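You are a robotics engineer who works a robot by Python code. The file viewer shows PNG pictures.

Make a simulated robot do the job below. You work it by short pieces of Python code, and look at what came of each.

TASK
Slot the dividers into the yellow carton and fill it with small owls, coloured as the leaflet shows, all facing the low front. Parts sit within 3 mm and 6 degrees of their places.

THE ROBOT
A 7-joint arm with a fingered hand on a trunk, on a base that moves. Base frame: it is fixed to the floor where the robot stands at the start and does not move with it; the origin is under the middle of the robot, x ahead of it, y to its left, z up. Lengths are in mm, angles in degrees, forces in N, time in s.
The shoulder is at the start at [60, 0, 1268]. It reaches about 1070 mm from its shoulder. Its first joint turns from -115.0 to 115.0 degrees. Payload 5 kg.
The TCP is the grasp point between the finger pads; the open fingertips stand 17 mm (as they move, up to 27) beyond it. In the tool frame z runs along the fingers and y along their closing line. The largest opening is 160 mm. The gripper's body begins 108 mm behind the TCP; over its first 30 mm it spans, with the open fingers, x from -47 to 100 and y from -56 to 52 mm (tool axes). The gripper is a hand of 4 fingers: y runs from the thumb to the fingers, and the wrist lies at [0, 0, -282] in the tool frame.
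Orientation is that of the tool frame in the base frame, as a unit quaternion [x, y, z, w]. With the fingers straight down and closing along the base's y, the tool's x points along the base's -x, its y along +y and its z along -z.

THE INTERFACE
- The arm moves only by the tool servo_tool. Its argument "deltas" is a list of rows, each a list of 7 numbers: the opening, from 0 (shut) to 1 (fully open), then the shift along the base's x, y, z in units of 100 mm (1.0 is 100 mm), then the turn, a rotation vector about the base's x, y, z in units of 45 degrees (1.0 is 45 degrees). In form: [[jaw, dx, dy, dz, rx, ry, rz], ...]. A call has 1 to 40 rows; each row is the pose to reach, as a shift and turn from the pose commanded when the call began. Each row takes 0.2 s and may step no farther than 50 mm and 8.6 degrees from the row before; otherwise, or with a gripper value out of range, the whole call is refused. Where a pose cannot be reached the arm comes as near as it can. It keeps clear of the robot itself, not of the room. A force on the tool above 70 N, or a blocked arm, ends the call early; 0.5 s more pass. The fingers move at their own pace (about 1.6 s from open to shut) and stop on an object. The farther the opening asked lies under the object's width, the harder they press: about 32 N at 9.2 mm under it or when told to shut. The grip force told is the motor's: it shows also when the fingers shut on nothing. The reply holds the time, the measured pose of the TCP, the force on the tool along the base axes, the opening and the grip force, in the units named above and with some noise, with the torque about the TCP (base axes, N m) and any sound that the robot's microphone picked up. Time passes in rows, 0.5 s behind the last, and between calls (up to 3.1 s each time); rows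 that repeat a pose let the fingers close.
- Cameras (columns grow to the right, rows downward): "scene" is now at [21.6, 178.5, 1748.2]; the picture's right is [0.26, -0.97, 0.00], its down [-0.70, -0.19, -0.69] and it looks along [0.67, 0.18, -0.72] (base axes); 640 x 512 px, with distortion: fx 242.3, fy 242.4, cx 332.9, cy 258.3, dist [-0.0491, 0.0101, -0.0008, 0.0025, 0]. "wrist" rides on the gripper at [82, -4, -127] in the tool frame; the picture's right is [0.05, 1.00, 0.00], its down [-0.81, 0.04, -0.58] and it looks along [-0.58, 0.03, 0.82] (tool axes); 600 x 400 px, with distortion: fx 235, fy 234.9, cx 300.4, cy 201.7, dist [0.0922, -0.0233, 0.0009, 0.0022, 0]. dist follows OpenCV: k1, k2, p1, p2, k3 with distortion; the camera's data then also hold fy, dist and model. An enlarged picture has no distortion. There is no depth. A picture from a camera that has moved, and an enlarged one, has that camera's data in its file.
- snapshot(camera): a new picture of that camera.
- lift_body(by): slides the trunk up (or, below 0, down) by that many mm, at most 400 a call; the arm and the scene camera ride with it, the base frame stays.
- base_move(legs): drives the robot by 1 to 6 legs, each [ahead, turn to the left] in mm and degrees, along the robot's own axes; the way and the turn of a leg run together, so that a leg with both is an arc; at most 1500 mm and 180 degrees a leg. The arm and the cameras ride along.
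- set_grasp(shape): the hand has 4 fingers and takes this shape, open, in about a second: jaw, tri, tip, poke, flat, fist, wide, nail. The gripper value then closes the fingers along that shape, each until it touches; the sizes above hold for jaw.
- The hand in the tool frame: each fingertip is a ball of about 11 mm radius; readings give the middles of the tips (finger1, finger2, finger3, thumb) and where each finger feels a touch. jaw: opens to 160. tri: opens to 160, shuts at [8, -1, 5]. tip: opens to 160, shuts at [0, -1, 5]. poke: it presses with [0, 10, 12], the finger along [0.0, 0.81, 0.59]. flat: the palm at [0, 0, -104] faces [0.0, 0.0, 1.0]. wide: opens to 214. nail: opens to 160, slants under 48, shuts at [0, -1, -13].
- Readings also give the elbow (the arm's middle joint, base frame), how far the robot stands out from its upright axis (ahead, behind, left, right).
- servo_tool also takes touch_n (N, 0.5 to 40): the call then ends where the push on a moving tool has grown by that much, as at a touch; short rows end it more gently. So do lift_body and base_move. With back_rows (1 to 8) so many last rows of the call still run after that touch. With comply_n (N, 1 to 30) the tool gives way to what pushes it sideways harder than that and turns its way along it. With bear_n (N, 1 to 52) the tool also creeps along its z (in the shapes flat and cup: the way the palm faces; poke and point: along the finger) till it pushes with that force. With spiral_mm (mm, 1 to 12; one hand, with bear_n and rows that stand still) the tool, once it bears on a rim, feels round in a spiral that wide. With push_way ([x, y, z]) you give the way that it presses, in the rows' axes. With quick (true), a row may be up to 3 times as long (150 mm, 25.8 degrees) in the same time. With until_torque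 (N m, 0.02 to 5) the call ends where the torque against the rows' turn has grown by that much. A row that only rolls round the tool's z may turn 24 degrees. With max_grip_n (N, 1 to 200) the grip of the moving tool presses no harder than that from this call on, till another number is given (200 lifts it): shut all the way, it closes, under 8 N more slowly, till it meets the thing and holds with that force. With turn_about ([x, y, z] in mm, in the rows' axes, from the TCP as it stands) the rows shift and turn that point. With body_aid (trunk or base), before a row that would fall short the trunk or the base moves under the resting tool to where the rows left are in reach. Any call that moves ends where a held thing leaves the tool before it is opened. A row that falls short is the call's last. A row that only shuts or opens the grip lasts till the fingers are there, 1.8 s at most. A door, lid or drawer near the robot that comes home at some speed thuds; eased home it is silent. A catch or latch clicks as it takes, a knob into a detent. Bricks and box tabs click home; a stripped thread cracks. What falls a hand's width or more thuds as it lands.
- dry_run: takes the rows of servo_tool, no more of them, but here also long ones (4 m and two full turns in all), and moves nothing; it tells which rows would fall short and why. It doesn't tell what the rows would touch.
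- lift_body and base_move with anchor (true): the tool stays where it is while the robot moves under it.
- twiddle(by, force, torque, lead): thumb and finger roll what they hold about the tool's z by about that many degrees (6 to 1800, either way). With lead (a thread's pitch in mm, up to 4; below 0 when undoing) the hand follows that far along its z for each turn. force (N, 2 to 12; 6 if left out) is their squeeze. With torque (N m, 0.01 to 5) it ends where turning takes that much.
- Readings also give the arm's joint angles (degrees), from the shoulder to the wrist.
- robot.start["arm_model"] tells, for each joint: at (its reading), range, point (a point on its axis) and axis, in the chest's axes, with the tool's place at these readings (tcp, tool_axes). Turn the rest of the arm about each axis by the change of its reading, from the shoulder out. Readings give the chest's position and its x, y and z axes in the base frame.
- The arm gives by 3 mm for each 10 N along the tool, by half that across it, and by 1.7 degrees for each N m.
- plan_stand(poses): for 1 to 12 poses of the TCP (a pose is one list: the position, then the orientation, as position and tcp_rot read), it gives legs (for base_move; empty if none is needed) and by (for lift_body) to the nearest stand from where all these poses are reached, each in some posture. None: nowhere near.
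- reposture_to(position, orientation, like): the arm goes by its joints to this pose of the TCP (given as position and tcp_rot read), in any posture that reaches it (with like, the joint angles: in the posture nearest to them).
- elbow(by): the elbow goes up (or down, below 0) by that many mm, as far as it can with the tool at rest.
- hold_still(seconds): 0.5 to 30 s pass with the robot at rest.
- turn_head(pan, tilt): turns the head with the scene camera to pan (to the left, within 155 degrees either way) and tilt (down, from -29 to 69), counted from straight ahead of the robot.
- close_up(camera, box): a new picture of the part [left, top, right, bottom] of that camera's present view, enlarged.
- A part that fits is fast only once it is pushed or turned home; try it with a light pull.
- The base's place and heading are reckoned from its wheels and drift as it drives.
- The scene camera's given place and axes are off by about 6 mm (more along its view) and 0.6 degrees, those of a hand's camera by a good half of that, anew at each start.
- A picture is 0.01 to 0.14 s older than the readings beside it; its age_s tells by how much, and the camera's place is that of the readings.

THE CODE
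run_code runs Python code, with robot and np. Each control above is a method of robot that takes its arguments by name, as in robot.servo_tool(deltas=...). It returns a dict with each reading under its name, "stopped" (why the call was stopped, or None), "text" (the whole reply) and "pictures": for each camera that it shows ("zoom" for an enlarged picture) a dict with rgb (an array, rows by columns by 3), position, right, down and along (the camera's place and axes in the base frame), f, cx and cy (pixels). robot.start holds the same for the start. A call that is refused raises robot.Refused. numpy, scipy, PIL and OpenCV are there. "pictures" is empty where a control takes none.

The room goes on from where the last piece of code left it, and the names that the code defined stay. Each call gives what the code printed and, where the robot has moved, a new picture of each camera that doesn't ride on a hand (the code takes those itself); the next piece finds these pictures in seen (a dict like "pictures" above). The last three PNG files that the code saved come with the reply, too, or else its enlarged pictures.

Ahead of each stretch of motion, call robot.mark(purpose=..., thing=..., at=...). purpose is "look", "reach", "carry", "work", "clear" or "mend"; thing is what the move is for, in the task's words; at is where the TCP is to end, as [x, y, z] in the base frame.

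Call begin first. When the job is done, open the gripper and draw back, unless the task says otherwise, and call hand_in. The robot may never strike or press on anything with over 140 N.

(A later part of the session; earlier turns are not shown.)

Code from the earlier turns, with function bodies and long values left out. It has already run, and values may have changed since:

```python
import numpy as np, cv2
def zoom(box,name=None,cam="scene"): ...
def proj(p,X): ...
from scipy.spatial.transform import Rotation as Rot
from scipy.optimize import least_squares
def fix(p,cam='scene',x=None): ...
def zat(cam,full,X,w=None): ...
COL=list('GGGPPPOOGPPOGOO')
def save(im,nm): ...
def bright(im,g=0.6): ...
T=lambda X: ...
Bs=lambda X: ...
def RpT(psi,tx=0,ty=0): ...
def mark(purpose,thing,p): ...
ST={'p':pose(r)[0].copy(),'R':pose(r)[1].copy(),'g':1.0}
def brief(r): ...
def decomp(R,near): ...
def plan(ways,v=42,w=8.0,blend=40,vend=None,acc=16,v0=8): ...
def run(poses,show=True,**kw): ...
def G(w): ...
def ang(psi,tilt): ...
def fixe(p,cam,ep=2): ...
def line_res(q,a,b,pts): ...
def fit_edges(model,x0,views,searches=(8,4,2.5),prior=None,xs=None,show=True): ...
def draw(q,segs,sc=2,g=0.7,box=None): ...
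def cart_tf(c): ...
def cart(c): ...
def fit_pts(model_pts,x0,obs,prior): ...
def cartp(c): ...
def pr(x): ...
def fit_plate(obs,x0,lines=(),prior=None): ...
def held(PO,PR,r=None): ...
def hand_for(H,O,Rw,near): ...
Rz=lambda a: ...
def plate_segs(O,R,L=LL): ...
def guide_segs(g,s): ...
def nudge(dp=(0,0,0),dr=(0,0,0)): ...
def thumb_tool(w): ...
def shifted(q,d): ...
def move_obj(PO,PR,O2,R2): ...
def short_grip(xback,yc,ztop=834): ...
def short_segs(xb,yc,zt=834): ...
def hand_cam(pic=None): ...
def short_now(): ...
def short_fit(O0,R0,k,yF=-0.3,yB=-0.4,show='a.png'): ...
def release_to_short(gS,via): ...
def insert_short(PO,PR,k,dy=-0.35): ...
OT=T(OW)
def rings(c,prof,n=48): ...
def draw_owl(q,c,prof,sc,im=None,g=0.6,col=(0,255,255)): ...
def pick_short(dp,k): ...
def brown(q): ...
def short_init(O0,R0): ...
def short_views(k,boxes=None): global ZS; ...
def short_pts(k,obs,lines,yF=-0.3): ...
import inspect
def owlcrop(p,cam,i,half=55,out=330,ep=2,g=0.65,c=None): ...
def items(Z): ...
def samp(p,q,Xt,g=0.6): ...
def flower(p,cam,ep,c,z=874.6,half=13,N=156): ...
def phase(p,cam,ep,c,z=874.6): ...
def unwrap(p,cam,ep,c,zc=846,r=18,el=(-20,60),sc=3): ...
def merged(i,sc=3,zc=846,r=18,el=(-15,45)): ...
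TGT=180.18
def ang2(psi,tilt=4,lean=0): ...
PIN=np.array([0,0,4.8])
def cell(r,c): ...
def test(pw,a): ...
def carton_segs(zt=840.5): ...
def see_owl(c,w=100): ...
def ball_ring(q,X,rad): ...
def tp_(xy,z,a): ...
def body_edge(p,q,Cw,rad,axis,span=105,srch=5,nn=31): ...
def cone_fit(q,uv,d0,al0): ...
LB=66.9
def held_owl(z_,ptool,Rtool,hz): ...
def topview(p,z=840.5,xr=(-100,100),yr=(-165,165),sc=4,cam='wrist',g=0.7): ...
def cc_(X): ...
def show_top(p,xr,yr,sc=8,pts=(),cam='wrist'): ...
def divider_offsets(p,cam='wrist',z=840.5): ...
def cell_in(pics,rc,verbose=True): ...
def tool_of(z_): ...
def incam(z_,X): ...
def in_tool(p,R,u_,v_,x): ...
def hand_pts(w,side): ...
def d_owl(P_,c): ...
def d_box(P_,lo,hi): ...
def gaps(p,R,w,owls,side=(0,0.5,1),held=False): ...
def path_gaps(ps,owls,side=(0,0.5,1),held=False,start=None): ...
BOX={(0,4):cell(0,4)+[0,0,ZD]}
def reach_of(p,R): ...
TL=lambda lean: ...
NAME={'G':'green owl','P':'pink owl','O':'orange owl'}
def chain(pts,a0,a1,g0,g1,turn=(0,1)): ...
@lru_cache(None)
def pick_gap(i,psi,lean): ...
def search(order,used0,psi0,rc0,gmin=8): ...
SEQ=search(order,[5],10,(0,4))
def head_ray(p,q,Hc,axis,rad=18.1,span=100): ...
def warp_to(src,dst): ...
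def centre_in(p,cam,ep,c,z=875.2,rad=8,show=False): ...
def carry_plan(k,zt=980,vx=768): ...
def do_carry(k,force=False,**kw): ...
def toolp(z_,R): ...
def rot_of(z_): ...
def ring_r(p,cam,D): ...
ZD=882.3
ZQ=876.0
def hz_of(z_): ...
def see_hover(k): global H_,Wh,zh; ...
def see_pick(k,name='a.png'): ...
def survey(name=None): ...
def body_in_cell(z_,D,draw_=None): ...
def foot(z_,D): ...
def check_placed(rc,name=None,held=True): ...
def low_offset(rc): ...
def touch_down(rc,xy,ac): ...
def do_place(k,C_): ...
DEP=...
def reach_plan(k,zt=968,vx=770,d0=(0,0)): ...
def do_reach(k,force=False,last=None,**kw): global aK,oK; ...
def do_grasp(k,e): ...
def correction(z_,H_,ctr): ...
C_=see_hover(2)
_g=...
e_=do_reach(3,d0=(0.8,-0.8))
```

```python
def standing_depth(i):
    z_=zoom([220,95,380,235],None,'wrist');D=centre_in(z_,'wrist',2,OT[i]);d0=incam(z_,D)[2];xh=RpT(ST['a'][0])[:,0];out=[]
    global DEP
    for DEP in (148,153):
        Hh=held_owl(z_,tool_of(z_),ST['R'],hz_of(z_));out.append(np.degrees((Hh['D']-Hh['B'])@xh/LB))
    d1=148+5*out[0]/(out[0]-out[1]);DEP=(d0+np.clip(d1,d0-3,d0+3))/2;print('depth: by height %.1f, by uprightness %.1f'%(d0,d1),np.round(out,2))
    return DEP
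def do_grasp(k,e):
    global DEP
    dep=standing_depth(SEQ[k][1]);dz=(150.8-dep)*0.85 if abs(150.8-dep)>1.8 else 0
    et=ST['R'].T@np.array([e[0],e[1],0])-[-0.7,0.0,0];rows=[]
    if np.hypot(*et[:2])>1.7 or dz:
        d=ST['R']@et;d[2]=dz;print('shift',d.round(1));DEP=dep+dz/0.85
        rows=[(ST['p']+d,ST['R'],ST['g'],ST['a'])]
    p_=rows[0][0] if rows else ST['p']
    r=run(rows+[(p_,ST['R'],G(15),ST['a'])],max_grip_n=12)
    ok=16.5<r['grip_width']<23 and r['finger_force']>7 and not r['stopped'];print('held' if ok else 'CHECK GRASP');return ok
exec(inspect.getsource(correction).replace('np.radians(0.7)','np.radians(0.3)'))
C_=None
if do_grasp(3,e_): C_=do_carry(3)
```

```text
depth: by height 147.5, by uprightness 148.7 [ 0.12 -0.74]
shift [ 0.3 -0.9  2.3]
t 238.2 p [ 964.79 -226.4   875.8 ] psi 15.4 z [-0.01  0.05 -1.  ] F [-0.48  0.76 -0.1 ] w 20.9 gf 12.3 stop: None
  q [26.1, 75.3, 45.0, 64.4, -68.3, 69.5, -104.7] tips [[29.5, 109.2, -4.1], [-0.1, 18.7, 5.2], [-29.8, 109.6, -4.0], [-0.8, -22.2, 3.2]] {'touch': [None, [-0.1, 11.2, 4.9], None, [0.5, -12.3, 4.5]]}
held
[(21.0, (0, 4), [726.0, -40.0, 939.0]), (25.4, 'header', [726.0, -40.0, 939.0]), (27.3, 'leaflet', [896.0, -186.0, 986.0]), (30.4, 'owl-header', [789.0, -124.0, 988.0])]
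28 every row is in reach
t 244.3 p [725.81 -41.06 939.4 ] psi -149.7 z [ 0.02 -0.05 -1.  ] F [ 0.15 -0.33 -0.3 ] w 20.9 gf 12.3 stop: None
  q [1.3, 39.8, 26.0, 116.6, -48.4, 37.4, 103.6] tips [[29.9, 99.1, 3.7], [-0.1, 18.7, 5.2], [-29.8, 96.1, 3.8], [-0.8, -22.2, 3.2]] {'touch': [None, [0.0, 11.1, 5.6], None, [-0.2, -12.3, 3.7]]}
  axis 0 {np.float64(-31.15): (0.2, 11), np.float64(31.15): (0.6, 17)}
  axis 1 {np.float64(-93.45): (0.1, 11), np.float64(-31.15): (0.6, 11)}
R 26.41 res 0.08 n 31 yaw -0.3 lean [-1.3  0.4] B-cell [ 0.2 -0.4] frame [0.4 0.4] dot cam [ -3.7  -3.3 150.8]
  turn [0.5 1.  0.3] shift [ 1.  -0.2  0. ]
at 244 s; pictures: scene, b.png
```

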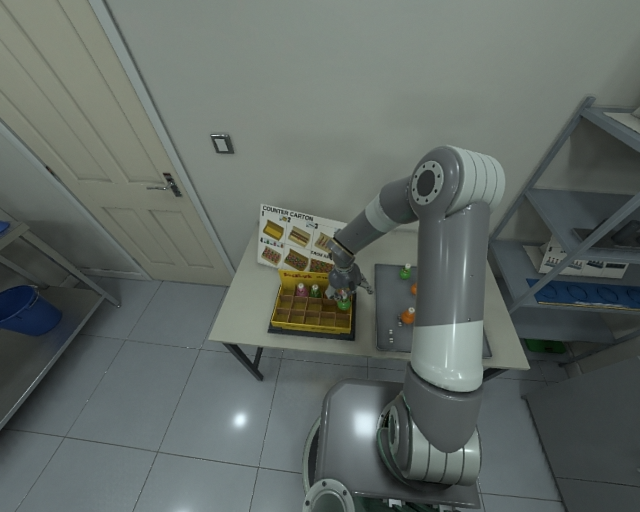

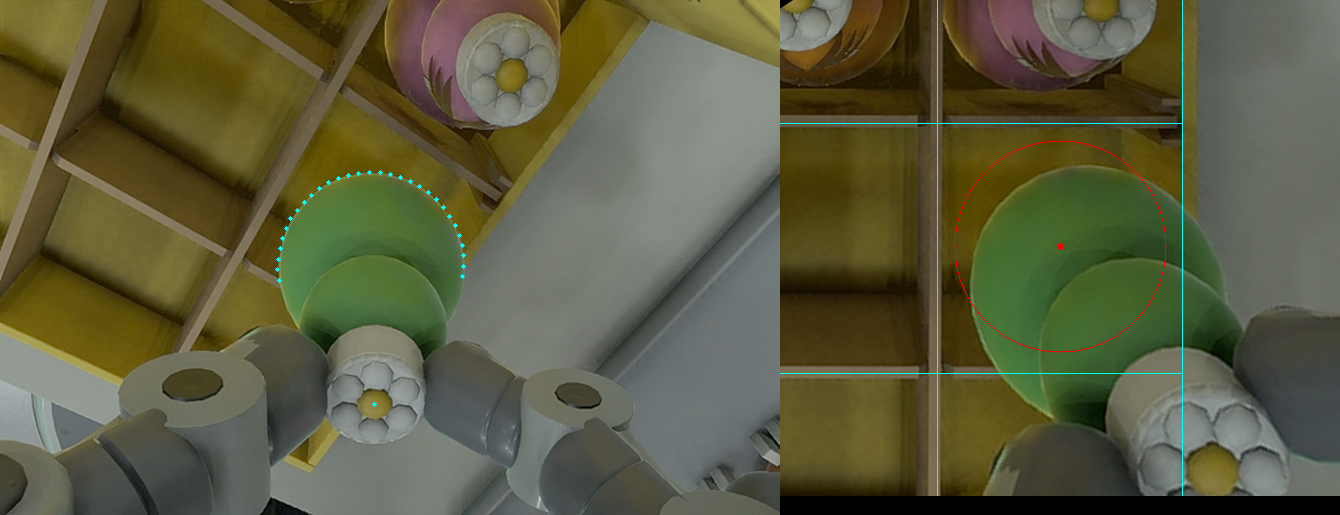

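```python
def wrist_survey(rcs):
    full=robot.snapshot(camera='wrist')['pictures']['wrist'];zw=zoom([150,0,450,200],None,'wrist');q=fix(full,'wrist')
    for rc in rcs:
        uv=proj(q,Bs(cell(*rc)+[0,0,ZD]))[0]
        if not(15<uv[0]<585 and 15<uv[1]<385): continue
        z_=zat('wrist',full,Bs(cell(*rc)+[0,0,ZD]));D=centre_in(z_,'wrist',2,cell(*rc),z=ZD,rad=5)
        if D is None: continue
        ctr,off=cell_in([zw,full],rc,False);v=D-T(q['position'])
        print(' ',rc,(D-ctr)[:2].round(1),'yaw %.1f'%((phase(z_,'wrist',2,D,z=ZD-.6)[0]+30-TGT+30)%60-30),'slope',(v[:2]/-v[2]).round(2))
wrist_survey(list(BOX))
do_place(3,C_)
```

```text
(0, 4) [-0.2  0.6] yaw 1.0 slope [-0.03 -0.27]
  (0, 3) [1.5 0.4] yaw 1.1 slope [-0.02  0.08]
[(18.4, 'header', [727.0, -41.0, 888.0]), (31.6, (0, 4), [727.0, -41.0, 888.0]), (58.3, (0, 3), [727.0, -41.0, 888.0]), (72.9, 'leaflet', [727.0, -41.0, 888.0])]
low: dot [0.2 0.8] foot [0.5 1.5] 44 0.1 dot z 887.9 frame [-0.7 -0.6]
t 247.1 p [726.84 -40.52 883.8 ] psi -149.6 z [ 0.01 -0.04 -1.  ] F [-0.83 -0.79  1.3 ] w 20.1 gf 12.0 stop: stopped in row 4: the force on the tool changed by as much as was asked; the commanded pose now lies on the row's line, as far along as the tool got
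  q [-1.8, 46.8, 21.6, 114.4, -49.8, 31.6, 107.1] tips [[29.8, 94.8, 3.7], [0.1, 19.2, 6.0], [-30.2, 94.0, 5.0], [0.6, -20.7, 2.7]] {'touch': [None, [0.1, 10.6, 5.4], None, [0.2, -11.3, 4.0]]}
pinch z 879.0
cell (1, 4) dot [ 0.7 -0.2] foot [-0.7  2.9] 35 0.13 frame [-0.2  0.3] yaw 0.3
at 247 s; pictures: scene, c.png
```

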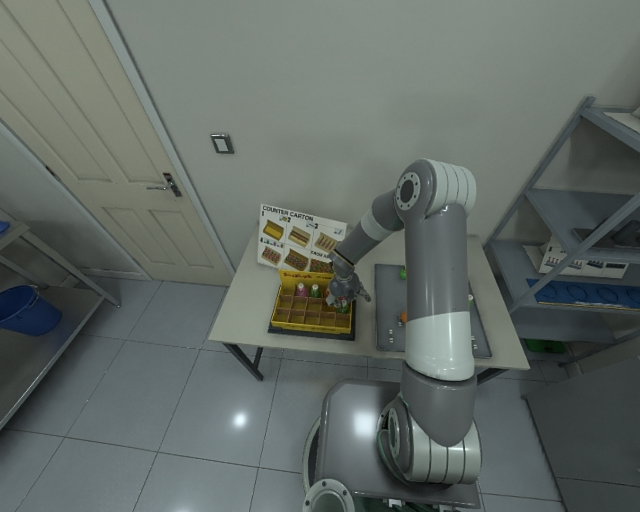

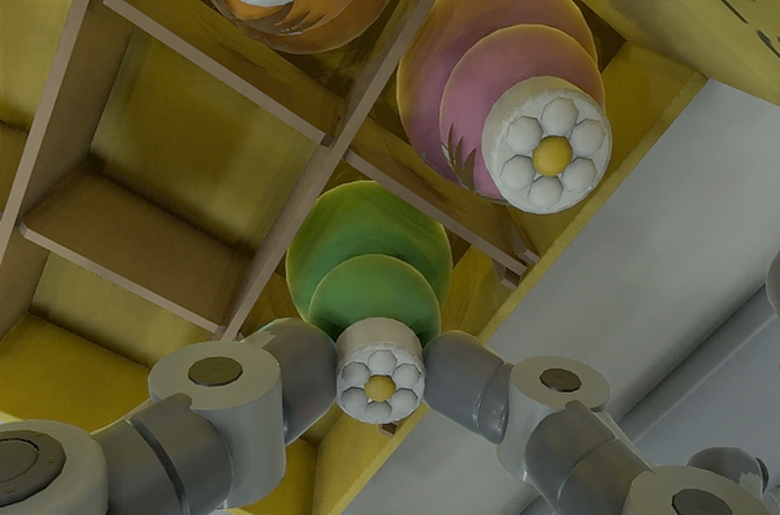

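```python
def cam_dz(pics,rc):
    """how much higher the camera stands over the divider tops than its data say, from the grid's scale"""
    E=np.vstack([e for e in (divider_offsets(p) for p in pics) if len(e)]);cc=cc_(T(fix(pics[0],'wrist')['position']));hh=cc[2]-840.5
    A=np.zeros((len(E),4));ax=E[:,0].astype(int);A[np.arange(len(E)),ax]=1
    A[:,2]=(E[:,1]-cc[ax])/hh;A[:,3]=np.where(ax==0,-(E[:,2]-cc[1]),E[:,2]-cc[0])/100
    s_=least_squares(lambda x:np.r_[A@x-E[:,3],0.25*x[2],1.0*x[3]],np.zeros(4),loss='soft_l1',f_scale=0.3);return -s_.x[2],len(E)
def low_measure(rc,z=None):
    z_=zoom([190,50,410,243],None,'wrist');zw=zoom([130,10,470,237],None,'wrist');pz=tool_of(z_)+ST['R']@PIN
    D=centre_in(z_,'wrist',2,pz,z=z or pz[2]+hz_of(z_));ctr,off=cell_in([z_,zw],rc,False);Ft,B,n_,res=foot(z_,D);dz=cam_dz([z_,zw],rc)
    print('low: dot',(D-ctr)[:2].round(1),'foot',(Ft-ctr)[:2].round(1),n_,round(res,2),'dot z %.1f'%D[2],'grid dz %.1f (%d)'%dz,'cmd pinch z %.1f'%(ST['p']+ST['R']@PIN)[2],'frame',np.round(off,1))
    return z_,D,Ft,ctr,n_>=25 and res<0.3 and np.linalg.norm((Ft-D)[:2])<5,dz[0]
m=low_measure((1,4));zfloor=(ST['p']+ST['R']@PIN)[2]
def upright_pose(m,z,gain=0.9):
    z_,D,Ft,ctr=m[:4];u_=(D-Ft)/np.linalg.norm(D-Ft);Rr=Rot.from_rotvec(gain*np.cross(u_,[0,0,1.]));t_=tool_of(z_)
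    t2=np.array([ctr[0],ctr[1],Ft[2]])+Rr.apply(t_-Ft);a=decomp(Rr.as_matrix()@ST['R'],ST['a'][0])
    pin=ST['p']+(t2-t_)+RpT(*a)@PIN;return tp_(pin,z,a),a
p2,a2=upright_pose(m,zfloor+2.5);print(p2-ST['p'],a2-ST['a']);g_=ST['g']
mark("mend","green owl",p2-[0,0,2.2])
r=run([(ST['p']+[0,0,2],ST['R'],g_,ST['a']),(p2,RpT(*a2),g_,a2)],show=False)
m=low_measure((1,4))
```

```text
low: dot [ 0.4 -0.5] foot [-1.   2.8] 36 0.15 dot z 881.6 grid dz -0.6 (42) cmd pinch z 879.0 frame [-0.2  0.3]
[-0.24  0.23  2.49] [-0.01 -1.9  -0.76]
low: dot [ 1.1 -1.1] foot [ 0.3 -0.2] 49 0.15 dot z 884.8 grid dz -1.0 (44) cmd pinch z 881.5 frame [ 0. -1.]
at 248 s; pictures: scene, 589_zoom.png, 591_zoom.png, 592_zoom.png
```

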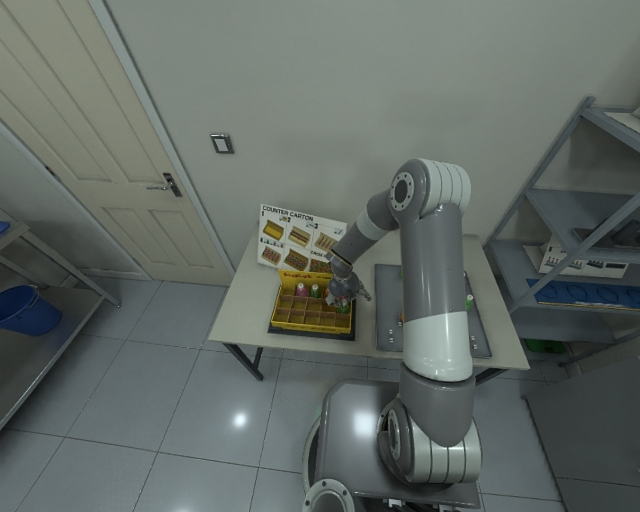

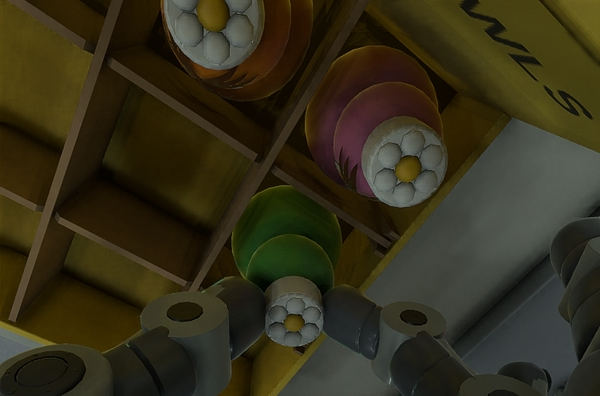

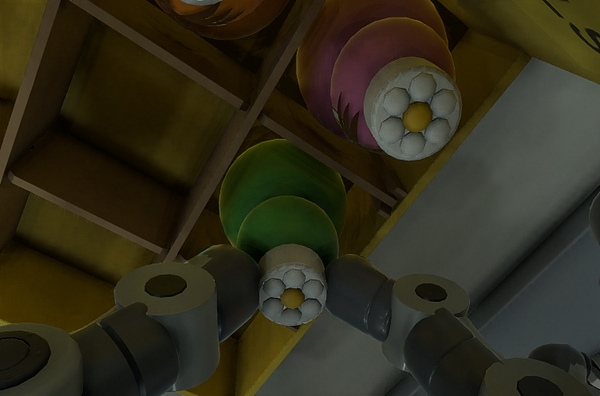

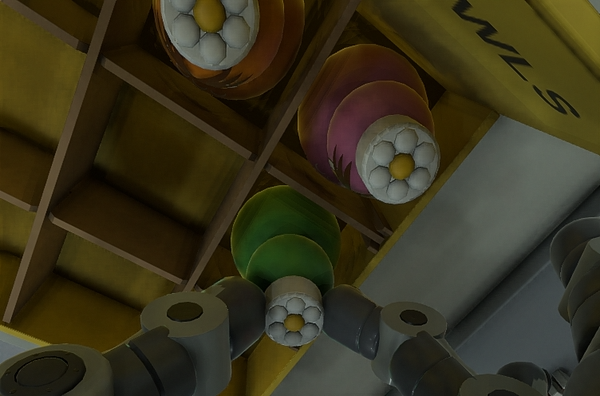

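```python
r=run([(ST['p']-[0,0,2.3],ST['R'],g_,ST['a'])]);m=low_measure((1,4))
if np.linalg.norm((m[2]-m[3])[:2])<1.6:
    BOX[(1,4)]=cell(1,4)+[0,0,ZD]
    e_=do_reach(4,d0=(-0.5,0.6))
    if e_ is not None: Za=survey()
```

```text
t 248.4 p [726.84 -41.1  882.4 ] psi -149.6 z [ 0.02 -0.07 -1.  ] F [ 0.22  0.57 -0.8 ] w 20.1 gf 11.9 stop: None
  q [-4.2, 46.5, 20.0, 114.3, -50.7, 32.2, 108.8] tips [[29.8, 94.8, 3.7], [0.1, 19.2, 6.0], [-30.2, 94.0, 5.0], [0.6, -20.7, 2.7]] {'touch': [None, [0.3, 10.9, 4.2], None, [0.6, -10.6, 4.8]]}
low: dot [ 0.6 -1.2] foot [-0.1 -0.3] 42 0.12 dot z 882.5 grid dz -1.4 (42) cmd pinch z 879.2 frame [-1.7  0.2]
[(2.9, (1, 4), [726.0, -41.0, 890.0]), (20.1, 'header', [726.0, -41.0, 890.0]), (32.5, (0, 4), [726.0, -41.0, 890.0]), (44.5, 7, [921.0, -561.0, 874.0])]
22 every row is in reach
t 254.4 p [ 921.43 -560.48  871.7 ] psi -140.1 z [ 0.04 -0.04 -1.  ] F [ 0.12  0.39 -0.4 ] w 32.9 gf 0.1 stop: None
  q [39.4, 74.9, 23.9, 51.8, -47.2, 64.7, 16.4] tips [[29.6, 124.0, -15.5], [-0.2, 28.2, 7.9], [-30.0, 124.9, -14.5], [0.3, -28.7, 4.5]] {}
owl 4 dot-pinch (tool x,y) [-0.3  1. ] height 7.4 dot-OT [-0.3  0.1] phase -0.2 cam [ -2.   -1.3 147.3]
scene frame [ 0.6 -0.5]
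  (0, 4) [-1.   0.8] yaw 0.5
  (0, 3) [0.7 0.4] yaw 1.3
  (0, 2) [-0.8  0.5] yaw -0.1
  (0, 1) [-0.3 -0.3] yaw 0.9
  (1, 4) [-1.5 -0.7] yaw -2.3
at 254 s; pictures: scene, a.png
```

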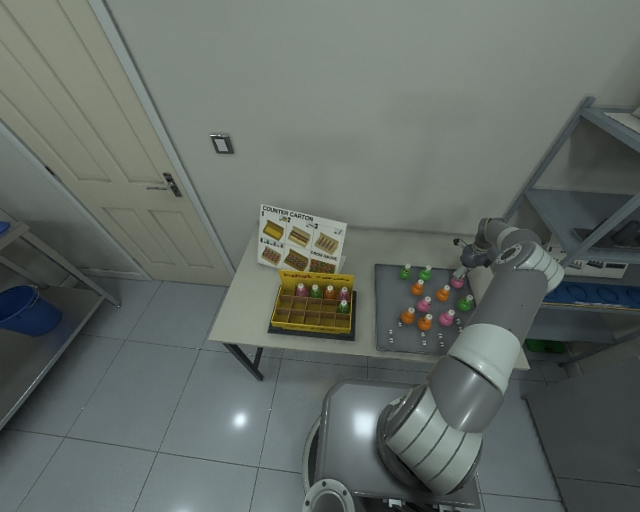

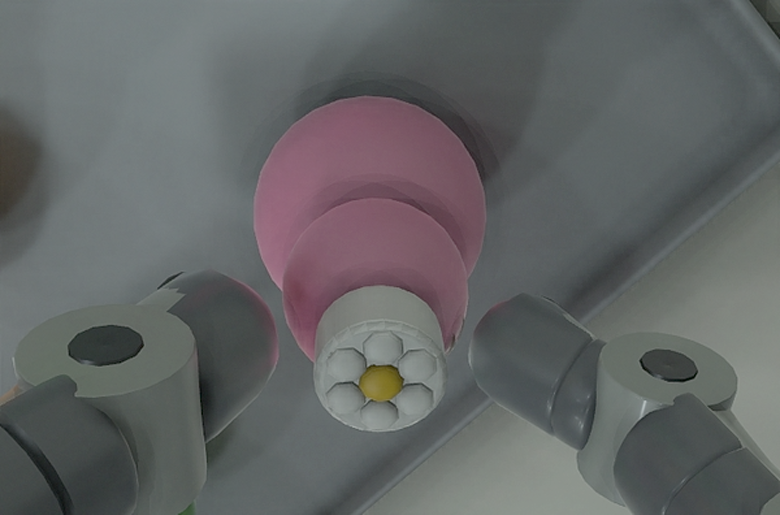

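```python
ZP=870.3
def do_grasp(k,e):
    global DEP
    tgt=150.6 if SEQ[k][4] else 149.2
    dep=standing_depth(SEQ[k][1]);dz=(tgt-dep)*0.85 if abs(tgt-dep)>2.0 else 0
    et=ST['R'].T@np.array([e[0],e[1],0])-[-0.7,0.0,0];rows=[]
    if np.hypot(*et[:2])>1.7 or dz:
        d=ST['R']@et;d[2]=dz;print('shift',d.round(1));DEP=dep+dz/0.85
        rows=[(ST['p']+d,ST['R'],ST['g'],ST['a'])]
    p_=rows[0][0] if rows else ST['p']
    r=run(rows+[(p_,ST['R'],G(15),ST['a'])],max_grip_n=12)
    ok=16.5<r['grip_width']<23 and r['finger_force']>7 and not r['stopped'];print('held' if ok else 'CHECK GRASP');return ok
ZREST=881.8
def do_place(k,C_):
    global D0
    rc,i=SEQ[k][:2];pc,ac=C_;pin=pc+RpT(*ac)@PIN;g_=ST['g']
    if np.linalg.norm(pc-ST['p'])>7: print('big correction');return None
    ps=plan([(tp_(pin,ZQ+47,ac),ac,g_,8),(tp_(pin,ZQ+7,ac),ac,g_,12)],v=12,blend=6,vend=5)
    gp=path_gaps(ps[-2:],BOX,start=ps[-3]);print(gp[:2])
    if gp and gp[0][0]<3: print('NOT RUN');return None
    mark("carry",NAME[COL[i]],tp_(pin,ZQ,ac));r=run(ps,show=False)
    if r['stopped'] or np.linalg.norm(T(r['wrist_force']))>2.5: brief(r);print('CHECK');return None
    return set_down(rc)
def set_down(rc):
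    global D0
    g_=ST['g'];m=low_measure(rc);z_,D,Ft,ctr,good,dz=m;z0=(ST['p']+ST['R']@PIN)[2];drop=D[2]+np.clip(dz,-2,2)-ZREST
    if not good or np.linalg.norm((Ft-ctr)[:2])>4 or not 1<drop<11: print('CHECK',drop);return None
    lean=np.linalg.norm((D-Ft)[:2]);p2,a2=upright_pose(m,z0-drop,gain=0.8 if lean>1.5 else 0)
    if lean<=1.5 and np.linalg.norm((Ft-ctr)[:2])<0.7: p2[:2]=ST['p'][:2]
    ps=[(np.r_[p2[:2],p2[2]+f*drop],RpT(*a2),g_,a2) for f in (0.55,0.2,0)]
    r=run(ps,touch_n=2,show=False)
    if r['stopped']: brief(r);ST['p'][:2]=p2[:2];ST['R']=RpT(*a2);ST['a']=np.array(a2)
    m=low_measure(rc);z_,D,Ft,ctr,good,dz=m
    save(cv2.resize(bright(z_['rgb'],0.6),None,fx=1.3,fy=1.3,interpolation=cv2.INTER_CUBIC),'c.png')
    yw=(phase(z_,'wrist',2,D,z=D[2]-.6)[0]+30-TGT+30)%60-30;print('yaw %.1f'%yw,'F',T(r['wrist_force']).round(1))
    ok=good and np.linalg.norm((Ft-ctr)[:2])<1.9 and abs(yw)<3.5 and D[2]+dz<ZREST+1.8
    D0=tuple((Ft-D)[:2]*0.7)
    if ok: BOX[rc]=cell(*rc)+[0,0,ZD]
    else: print('CHECK PLACE')
    return ok
C_=None
if do_grasp(4,e_): C_=do_carry(4)
```

```text
depth: by height 147.3, by uprightness 145.1 [-0.51 -1.37]
shift [ 0.9 -0.5  2.6]
t 255.9 p [ 922.92 -561.49  875.3 ] psi -140.1 z [ 0.04 -0.04 -1.  ] F [ 0.36  0.02 -0.9 ] w 19.5 gf 11.6 stop: None
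  q [39.4, 74.8, 23.9, 51.4, -47.1, 65.2, 16.1] tips [[30.2, 111.5, -5.2], [0.5, 18.0, 5.9], [-29.9, 110.3, -3.8], [-0.5, -21.9, 4.3]] {'touch': [None, [0.0, 10.4, 4.8], None, [0.1, -11.6, 3.8]]}
held
[(14.4, (1, 4), [746.0, -41.0, 988.0]), (19.3, 6, [857.0, -370.0, 986.0]), (20.6, (0, 3), [726.0, 22.0, 939.0]), (23.6, (0, 4), [746.0, -41.0, 988.0])]
22 every row is in reach
t 260.8 p [725.16  22.79 937.3 ] psi 149.9 z [-0.03 -0.04 -1.  ] F [-0.41  0.48 -0.3 ] w 19.6 gf 12.1 stop: None
  q [-13.5, 41.4, 16.0, 109.2, -31.9, 40.7, 153.5] tips [[30.0, 95.2, 3.6], [0.5, 18.0, 5.9], [-29.9, 95.0, 5.3], [-0.4, -22.5, 3.1]] {'touch': [None, [0.6, 9.9, 5.1], None, [-0.1, -12.0, 4.5]]}
  axis 0 {np.float64(-31.15): (-0.3, 10), np.float64(31.15): (0.4, 19)}
  axis 1 {np.float64(-93.45): (0.0, 16), np.float64(-31.15): (0.3, 5), np.float64(31.15): (1.3, 6)}
R 26.44 res 0.06 n 31 yaw 0.8 lean [-0.4  0.4] B-cell [0.8 0.2] frame [0.1 0.5] dot cam [ -3.8  -2.4 149.2]
  turn [ 0.3  0.2 -0.8] shift [-0.6 -0.6 -0. ]
at 261 s; pictures: scene, b.png
```

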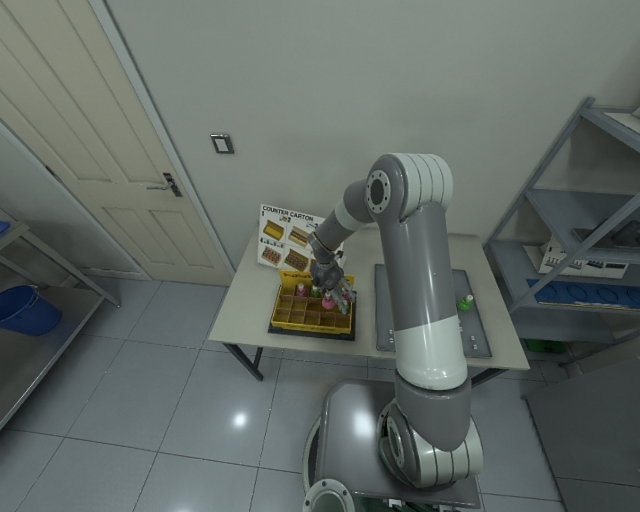

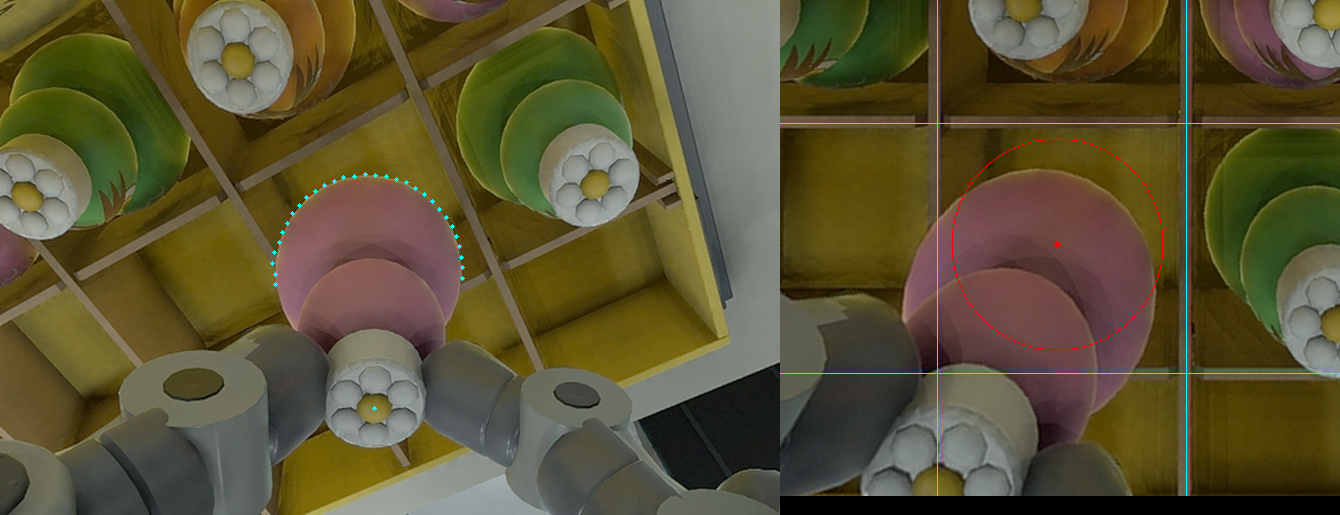

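```python
wrist_survey(list(BOX))
e_=None
if do_place(4,C_):
    e_=do_reach(5,d0=D0)
    if e_ is not None: Za=survey()
```

```text
(0, 4) [-0.1  0.6] yaw 0.9 slope [-0.08 -0.15]
  (0, 3) [1.5 0.3] yaw 1.7 slope [-0.07  0.2 ]
  (0, 2) [-0.6  0.5] yaw 0.3 slope [-0.08  0.55]
  (0, 1) [-0.2  0. ] yaw 0.9 slope [-0.08  0.9 ]
  (1, 4) [-1.2 -1. ] yaw -2.1 slope [-0.43 -0.16]
[(18.8, (1, 4), [725.0, 21.0, 888.0]), (30.2, (0, 3), [725.0, 21.0, 888.0])]
low: dot [-0.  -0.1] foot [ 0.6 -0.4] 58 0.08 dot z 888.2 grid dz -1.8 (46) cmd pinch z 883.0 frame [-0.6 -0.2]
low: dot [-0.1 -0.4] foot [ 0.6 -0.6] 45 0.09 dot z 883.3 grid dz -1.0 (42) cmd pinch z 878.4 frame [-0.2  0.2]
yaw -0.4 F [0.9 0.1 0.5]
[(3.2, (1, 3), [725.0, 21.0, 889.0]), (17.6, (1, 4), [725.0, 21.0, 889.0]), (29.6, (0, 3), [725.0, 21.0, 889.0]), (32.0, (0, 2), [725.0, 21.0, 889.0])]
21 every row is in reach
t 268.9 p [ 845.78 -478.61  875.7 ] psi -162.2 z [-0.18 -0.06 -0.98] F [-0.55 -0.14  0.  ] w 34.1 gf 0.0 stop: None
  q [32.9, 65.5, 17.1, 70.2, -46.3, 66.8, 47.3] tips [[29.6, 124.5, -14.7], [-0.8, 27.6, 5.8], [-29.8, 124.5, -15.0], [0.4, -28.7, 4.0]] {}
owl 7 dot-pinch (tool x,y) [-1.6 -1.3] height 3.2 dot-OT [-0.1 -0.2] phase -2.0 cam [ -4.1  -2.7 152. ]
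scene frame [ 0.4 -0.5]
  (0, 4) [-1.   0.8] yaw 0.8
  (0, 3) [0.6 0.3] yaw 1.4
  (0, 2) [-0.9  0.5] yaw -0.6
  (0, 1) [-0.3 -0.3] yaw 1.6
  (1, 4) [-1.5 -0.8] yaw -1.7
  (1, 3) [-1.7 -1.4] yaw 0.6
at 269 s; pictures: scene, c.png, a.png
```

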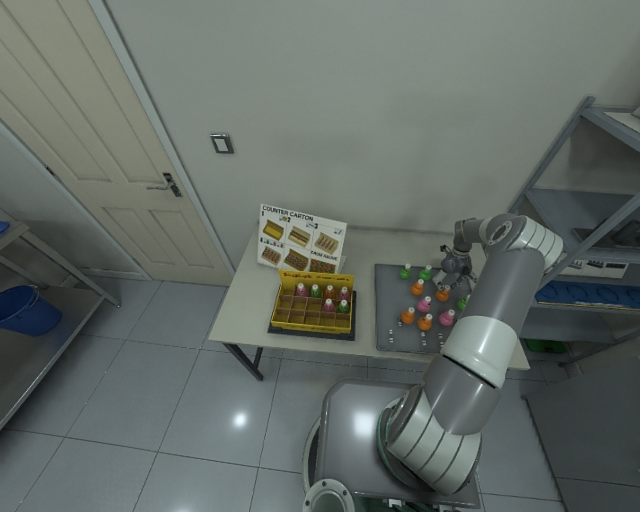

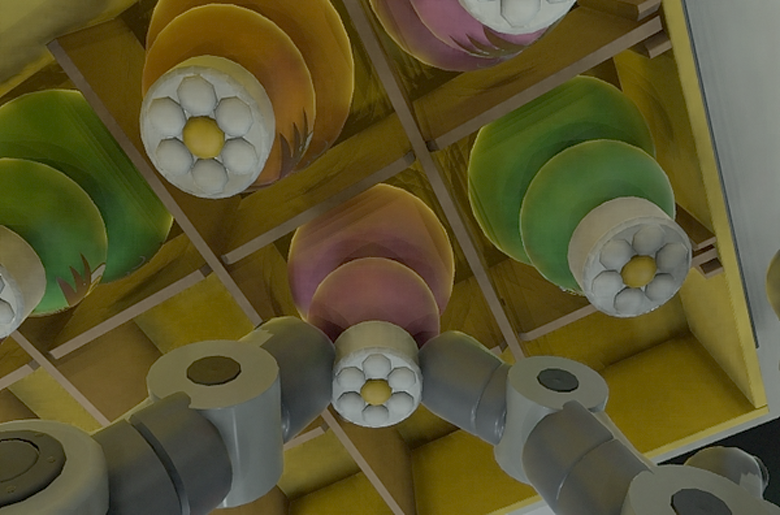

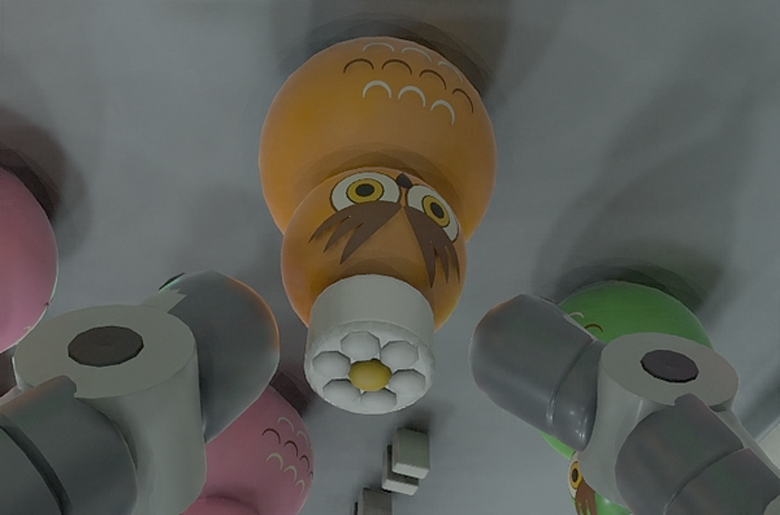

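```python
_ci=cell_in
def aim_in(pics,rc,verbose=True):
    c,off=_ci(pics,rc,verbose);R=RpT(ST['a'][0]);return c+0.9*R[:,0]-0.7*R[:,1],off
for f_ in (see_hover,low_measure):
    exec(inspect.getsource(f_).replace('cell_in(','aim_in('))
C_=None
if do_grasp(5,e_): C_=do_carry(5)
```

```text
depth: by height 152.1, by uprightness 148.6 [ 0.14 -1.05]
t 270.2 p [ 845.54 -478.23  875.7 ] psi -162.2 z [-0.18 -0.06 -0.98] F [ 0.03 -0.72 -0.1 ] w 20.1 gf 11.3 stop: None
  q [33.0, 65.5, 17.1, 70.4, -46.3, 66.6, 47.4] tips [[30.1, 113.7, -6.3], [0.0, 18.9, 5.2], [-30.2, 114.4, -5.7], [0.0, -21.3, 2.1]] {'mean force': [0.21, 0.2, 0.1], 'touch': [None, [-0.4, 10.9, 4.9], None, [-0.3, -11.3, 4.6]]}
held
[(-1.2, 'leaflet', [768.0, -86.0, 989.0]), (6.1, 'owl-header', [784.0, 209.0, 939.0]), (13.0, (0, 1), [776.0, 156.0, 987.0]), (13.5, (0, 2), [774.0, 80.0, 987.0])]
30 every row is in reach
NOT RUN
at 270 s; pictures: scene, 631_zoom.png
```

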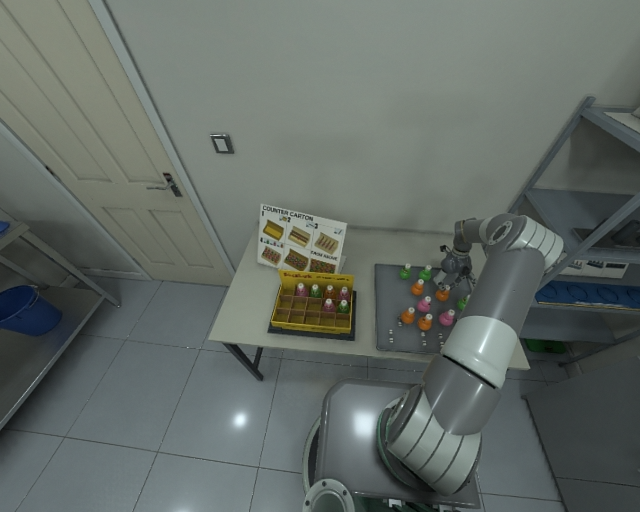

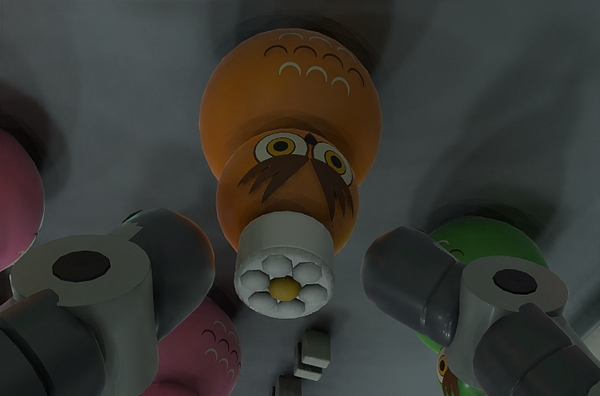

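```python
C_=do_carry(5,vx=746)
```

```text
[(6.1, 'owl-header', [784.0, 209.0, 939.0]), (13.3, (0, 1), [773.0, 156.0, 987.0]), (14.3, 'header', [784.0, 209.0, 939.0]), (15.0, (0, 2), [765.0, 80.0, 988.0])]
30 every row is in reach
t 276.7 p [783.67 207.82 938.5 ] psi 14.8 z [ 0.19  0.06 -0.98] F [-0.5  -0.05 -0.1 ] w 19.3 gf 11.7 stop: None
  q [-9.1, 59.7, 45.8, 91.6, -79.4, 54.4, -35.9] tips [[29.9, 95.1, 4.4], [-0.1, 19.0, 5.8], [-30.6, 95.6, 5.5], [-0.1, -21.5, 4.3]] {'touch': [None, [0.2, 10.9, 4.9], None, [-0.2, -10.0, 3.6]]}
  axis 0 {np.float64(31.15): (0.2, 10)}
  axis 1 {np.float64(31.15): (-0.3, 4), np.float64(93.45): (0.05, 6)}
R 26.21 res 0.10 n 31 yaw 1.4 lean [0.5 0.7] B-cell [-3.3 -0.1] frame [ 0.2 -0.1] dot cam [ -3.2  -2.4 150.6]
  turn [ 0.6 -0.2 -1.4] shift [ 3.  -0.6 -0. ]
at 277 s; pictures: scene, b.png
```

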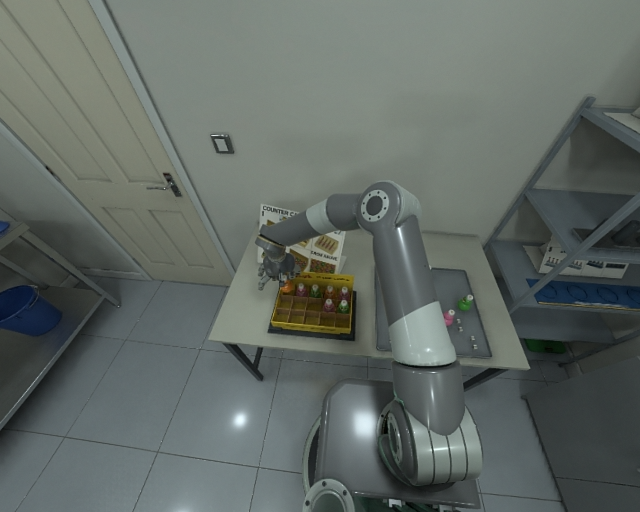

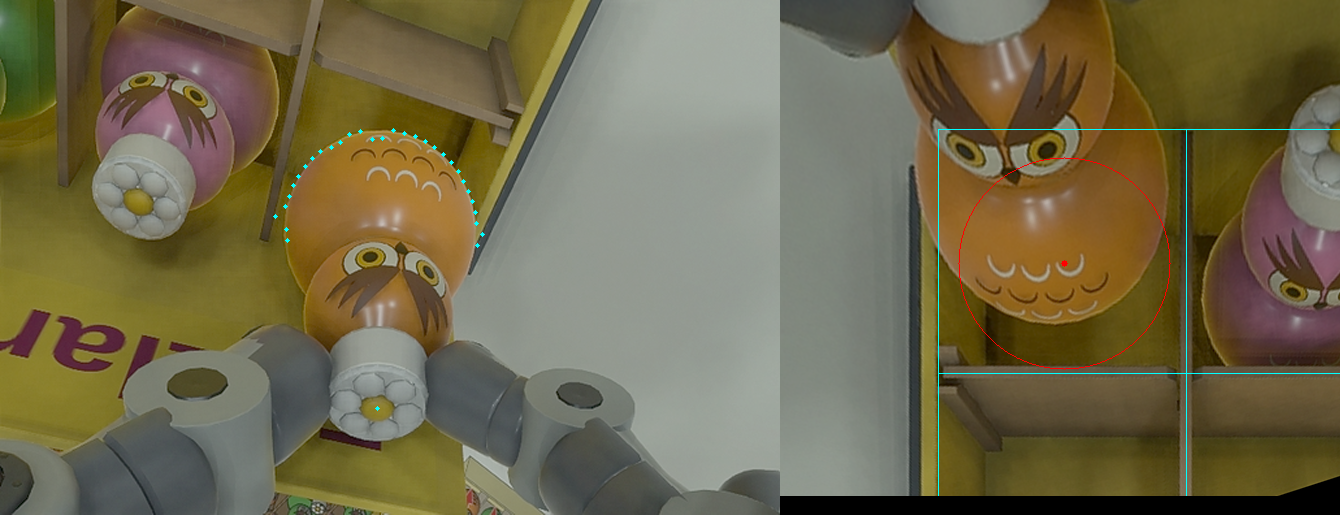

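```python
e_=None
if do_place(5,C_):
    e_=do_reach(6,d0=D0)
    if e_ is not None: Za=survey()
```

```text
[(11.8, 'header', [787.0, 208.0, 888.0]), (13.4, (0, 1), [787.0, 208.0, 888.0])]
low: dot [-0.5  1.8] foot [-0.6  0.9] 46 0.16 dot z 889.3 grid dz -2.6 (17) cmd pinch z 883.0 frame [ 2.8 -0.1]
low: dot [ 0.9 -0.6] foot [ 0.5 -1.1] 32 0.11 dot z 882.7 grid dz -0.9 (19) cmd pinch z 877.5 frame [ 2.  -0.2]
yaw -0.8 F [0.3 1.  0.8]
[(0.5, (0, 0), [788.0, 207.0, 888.0]), (7.5, (0, 1), [788.0, 207.0, 888.0]), (9.5, 'header', [788.0, 207.0, 888.0]), (10.1, 14, [720.0, -311.0, 875.0])]
22 every row is in reach
t 285.1 p [ 721.15 -310.2   873.  ] psi -30.6 z [ 0.03  0.05 -1.  ] F [-0.   -0.58 -0.5 ] w 34.0 gf 0.0 stop: None
  q [47.9, 52.1, 36.2, 118.1, -68.5, 33.4, -35.3] tips [[30.9, 122.5, -12.9], [-0.9, 26.6, 6.1], [-30.3, 125.4, -14.7], [-0.1, -28.5, 4.8]] {}
owl 13 dot-pinch (tool x,y) [-0.6  0. ] height 7.5 dot-OT [0.1 0.2] phase -0.0 cam [ -3.7  -1.5 147.3]
scene frame [ 0.6 -0.4]
  (0, 4) [-1.   0.8] yaw 0.6
  (0, 3) [0.7 0.3] yaw 2.4
  (0, 2) [-0.8  0.5] yaw 0.4
  (0, 1) [-0.4 -0.4] yaw 1.1
  (1, 4) [-1.5 -0.8] yaw -2.2
  (1, 3) [-1.6 -1.5] yaw 0.3
  (0, 0) [ 0.2 -1.6] yaw 1.4
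at 285 s; pictures: scene, c.png, a.png
```

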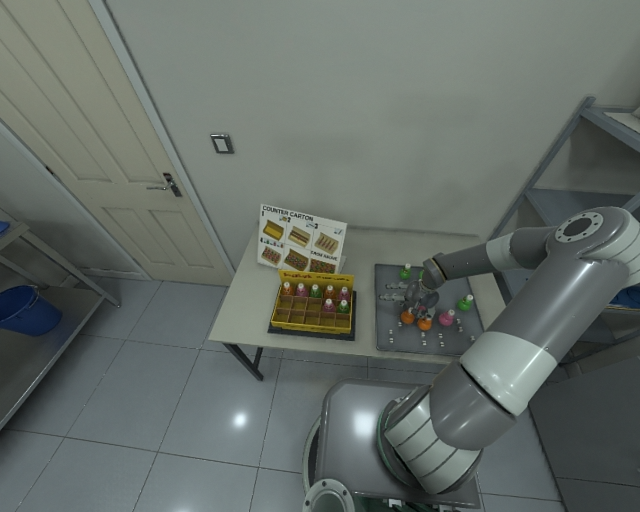

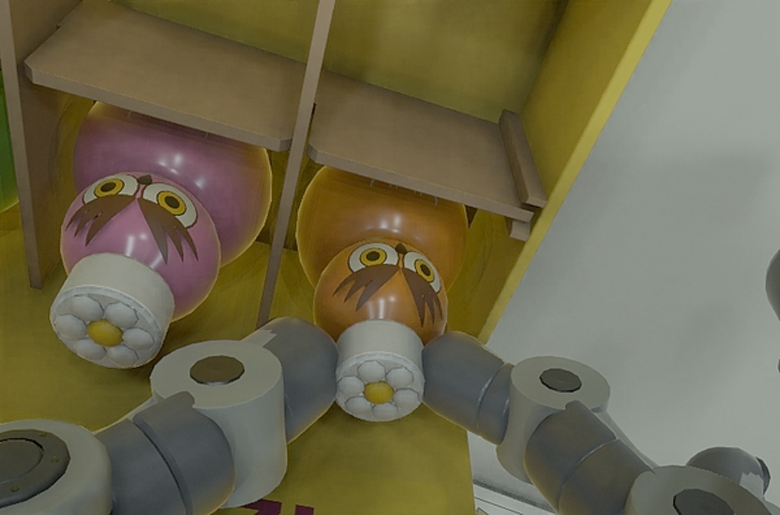

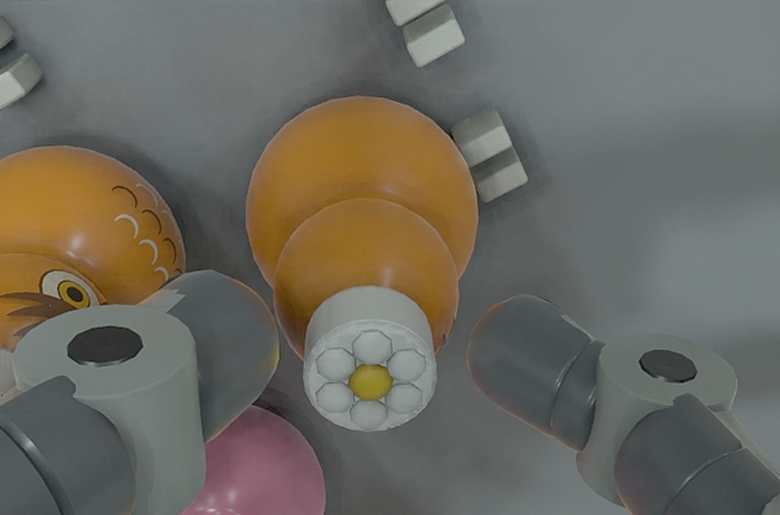

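```python
C_=None
if do_grasp(6,e_): C_=do_carry(6)
```

```text
depth: by height 147.3, by uprightness 146.5 [-0.27 -1.17]
shift [-0.1  0.   2. ]
t 286.8 p [ 719.5 -310.6  875.6] psi -30.6 z [ 0.03  0.05 -1.  ] F [-0.66  1.22 -0.6 ] w 21.1 gf 12.2 stop: None
  q [48.1, 51.8, 36.3, 118.2, -68.4, 33.5, -35.5] tips [[29.0, 108.3, -2.2], [-0.2, 18.1, 4.9], [-30.0, 108.2, -2.5], [-0.5, -22.0, 2.6]] {'touch': [None, [0.2, 9.8, 5.4], None, [-0.8, -12.5, 4.3]]}
held
[(13.1, (1, 3), [725.0, 32.0, 987.0]), (13.8, (1, 4), [724.0, -30.0, 988.0]), (18.0, 14, [720.0, -311.0, 885.0]), (20.6, (0, 2), [726.0, 84.0, 939.0])]
30 every row is in reach
t 293.2 p [725.66  84.08 938.  ] psi 150.3 z [-0.03 -0.05 -1.  ] F [ 0.02 -0.36 -0.4 ] w 20.7 gf 12.5 stop: None
  q [-21.9, 43.7, 13.5, 103.1, -28.9, 44.3, 154.3] tips [[30.1, 94.8, 5.1], [-0.2, 19.3, 5.5], [-30.2, 95.2, 3.8], [0.1, -21.4, 3.2]] {'touch': [None, [0.2, 11.0, 4.5], None, [0.4, -11.4, 4.6]]}
  axis 0 {np.float64(-31.15): (1.6, 8), np.float64(31.15): (1.6, 17)}
  axis 1 {np.float64(-93.45): (1.7, 6), np.float64(-31.15): (1.5, 15), np.float64(31.15): (1.4, 6), np.float64(93.45): (1.5, 6)}
R 26.39 res 0.06 n 31 yaw 1.1 lean [-0.6  0.3] B-cell [-1.4  0.2] frame [1.6 1.5] dot cam [ -3.3  -2.1 149.2]
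  turn [ 0.1  0.3 -1.1] shift [ 1.8 -0.3 -0. ]
at 293 s; pictures: scene, b.png
```

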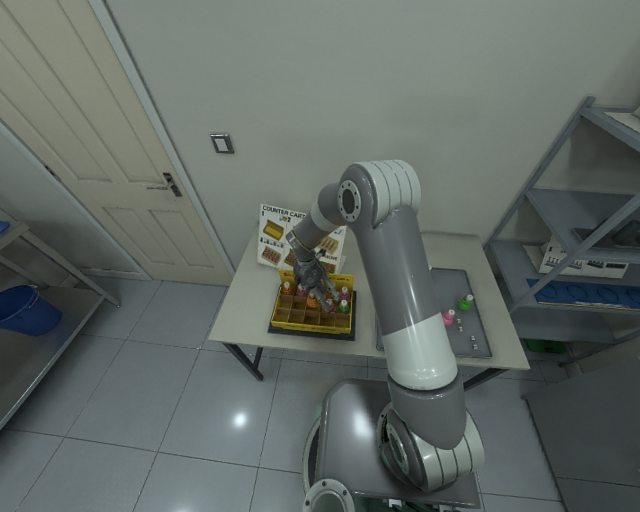

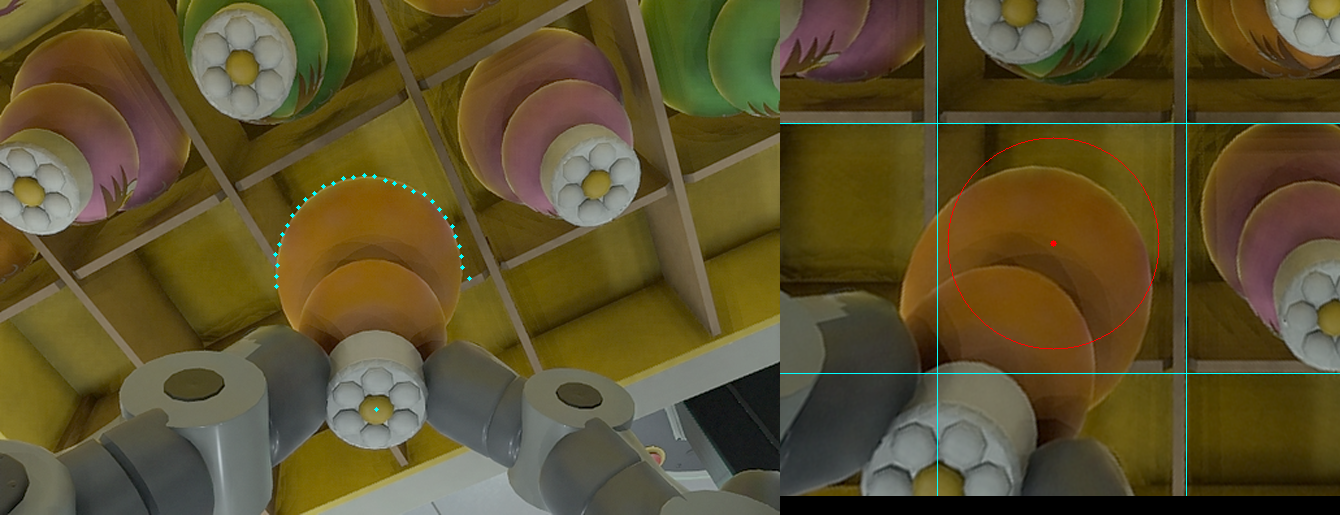

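```python
wrist_survey(list(BOX))
e_=None
if do_place(6,C_):
    e_=do_reach(7,d0=D0)
    if e_ is not None: Za=survey()
```

```text
(0, 3) [0.8 0.7] yaw 2.5 slope [-0.07 -0.15]
  (0, 2) [-0.9  0.5] yaw -0.1 slope [-0.08  0.2 ]
  (0, 1) [-0.5 -0.6] yaw 1.1 slope [-0.08  0.54]
  (1, 4) [-0.9 -0.2] yaw -2.0 slope [-0.43 -0.5 ]
  (1, 3) [-1.1 -1.3] yaw -0.4 slope [-0.43 -0.16]
  (0, 0) [ 0.  -2.1] yaw 0.5 slope [-0.08  0.89]
[(13.8, (1, 4), [728.0, 84.0, 888.0]), (17.6, (1, 3), [728.0, 84.0, 888.0])]
low: dot [0.3 0.1] foot [ 1.2 -0.8] 49 0.1 dot z 888.3 grid dz -0.8 (59) cmd pinch z 883.0 frame [ 0.4 -0.4]
low: dot [0.8 0.2] foot [ 1.4 -0.8] 54 0.12 dot z 884.4 grid dz -2.9 (56) cmd pinch z 877.3 frame [-1.6  0.6]
yaw 0.8 F [0.5 0.3 0.9]
[(1.7, (1, 2), [726.0, 85.0, 888.0]), (17.4, (1, 3), [726.0, 85.0, 888.0]), (18.5, (1, 4), [726.0, 85.0, 888.0]), (28.7, (0, 2), [726.0, 85.0, 888.0])]
25 every row is in reach
t 302.2 p [ 946.3  -414.82  874.6 ] psi -92.7 z [ 0.05 -0.   -1.  ] F [-0.41  1.06  0.5 ] w 32.8 gf 0.0 stop: None
  q [35.2, 70.6, 31.8, 65.3, -54.4, 59.5, -11.7] tips [[30.8, 124.9, -15.3], [-0.2, 26.2, 6.9], [-29.7, 124.2, -14.0], [0.1, -29.2, 4.9]] {}
owl 2 dot-pinch (tool x,y) [-1.4  1.4] height 5.3 dot-OT [ 0.1 -0.3] phase -1.8 cam [ -1.9  -2.5 149.6]
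scene frame [ 0.6 -0.6]
  (0, 4) [-1.1  0.8] yaw 1.0
  (0, 3) [0.5 0.4] yaw 1.7
  (0, 2) [-1.   0.6] yaw 0.6
  (0, 1) [-0.3 -0.2] yaw 0.7
  (1, 4) [-1.6 -0.7] yaw -1.8
  (1, 3) [-1.7 -1.3] yaw 0.3
  (0, 0) [ 0.2 -1.5] yaw 1.6
  (1, 2) [-0.1  0.8] yaw 0.8
at 302 s; pictures: scene, c.png, a.png
```

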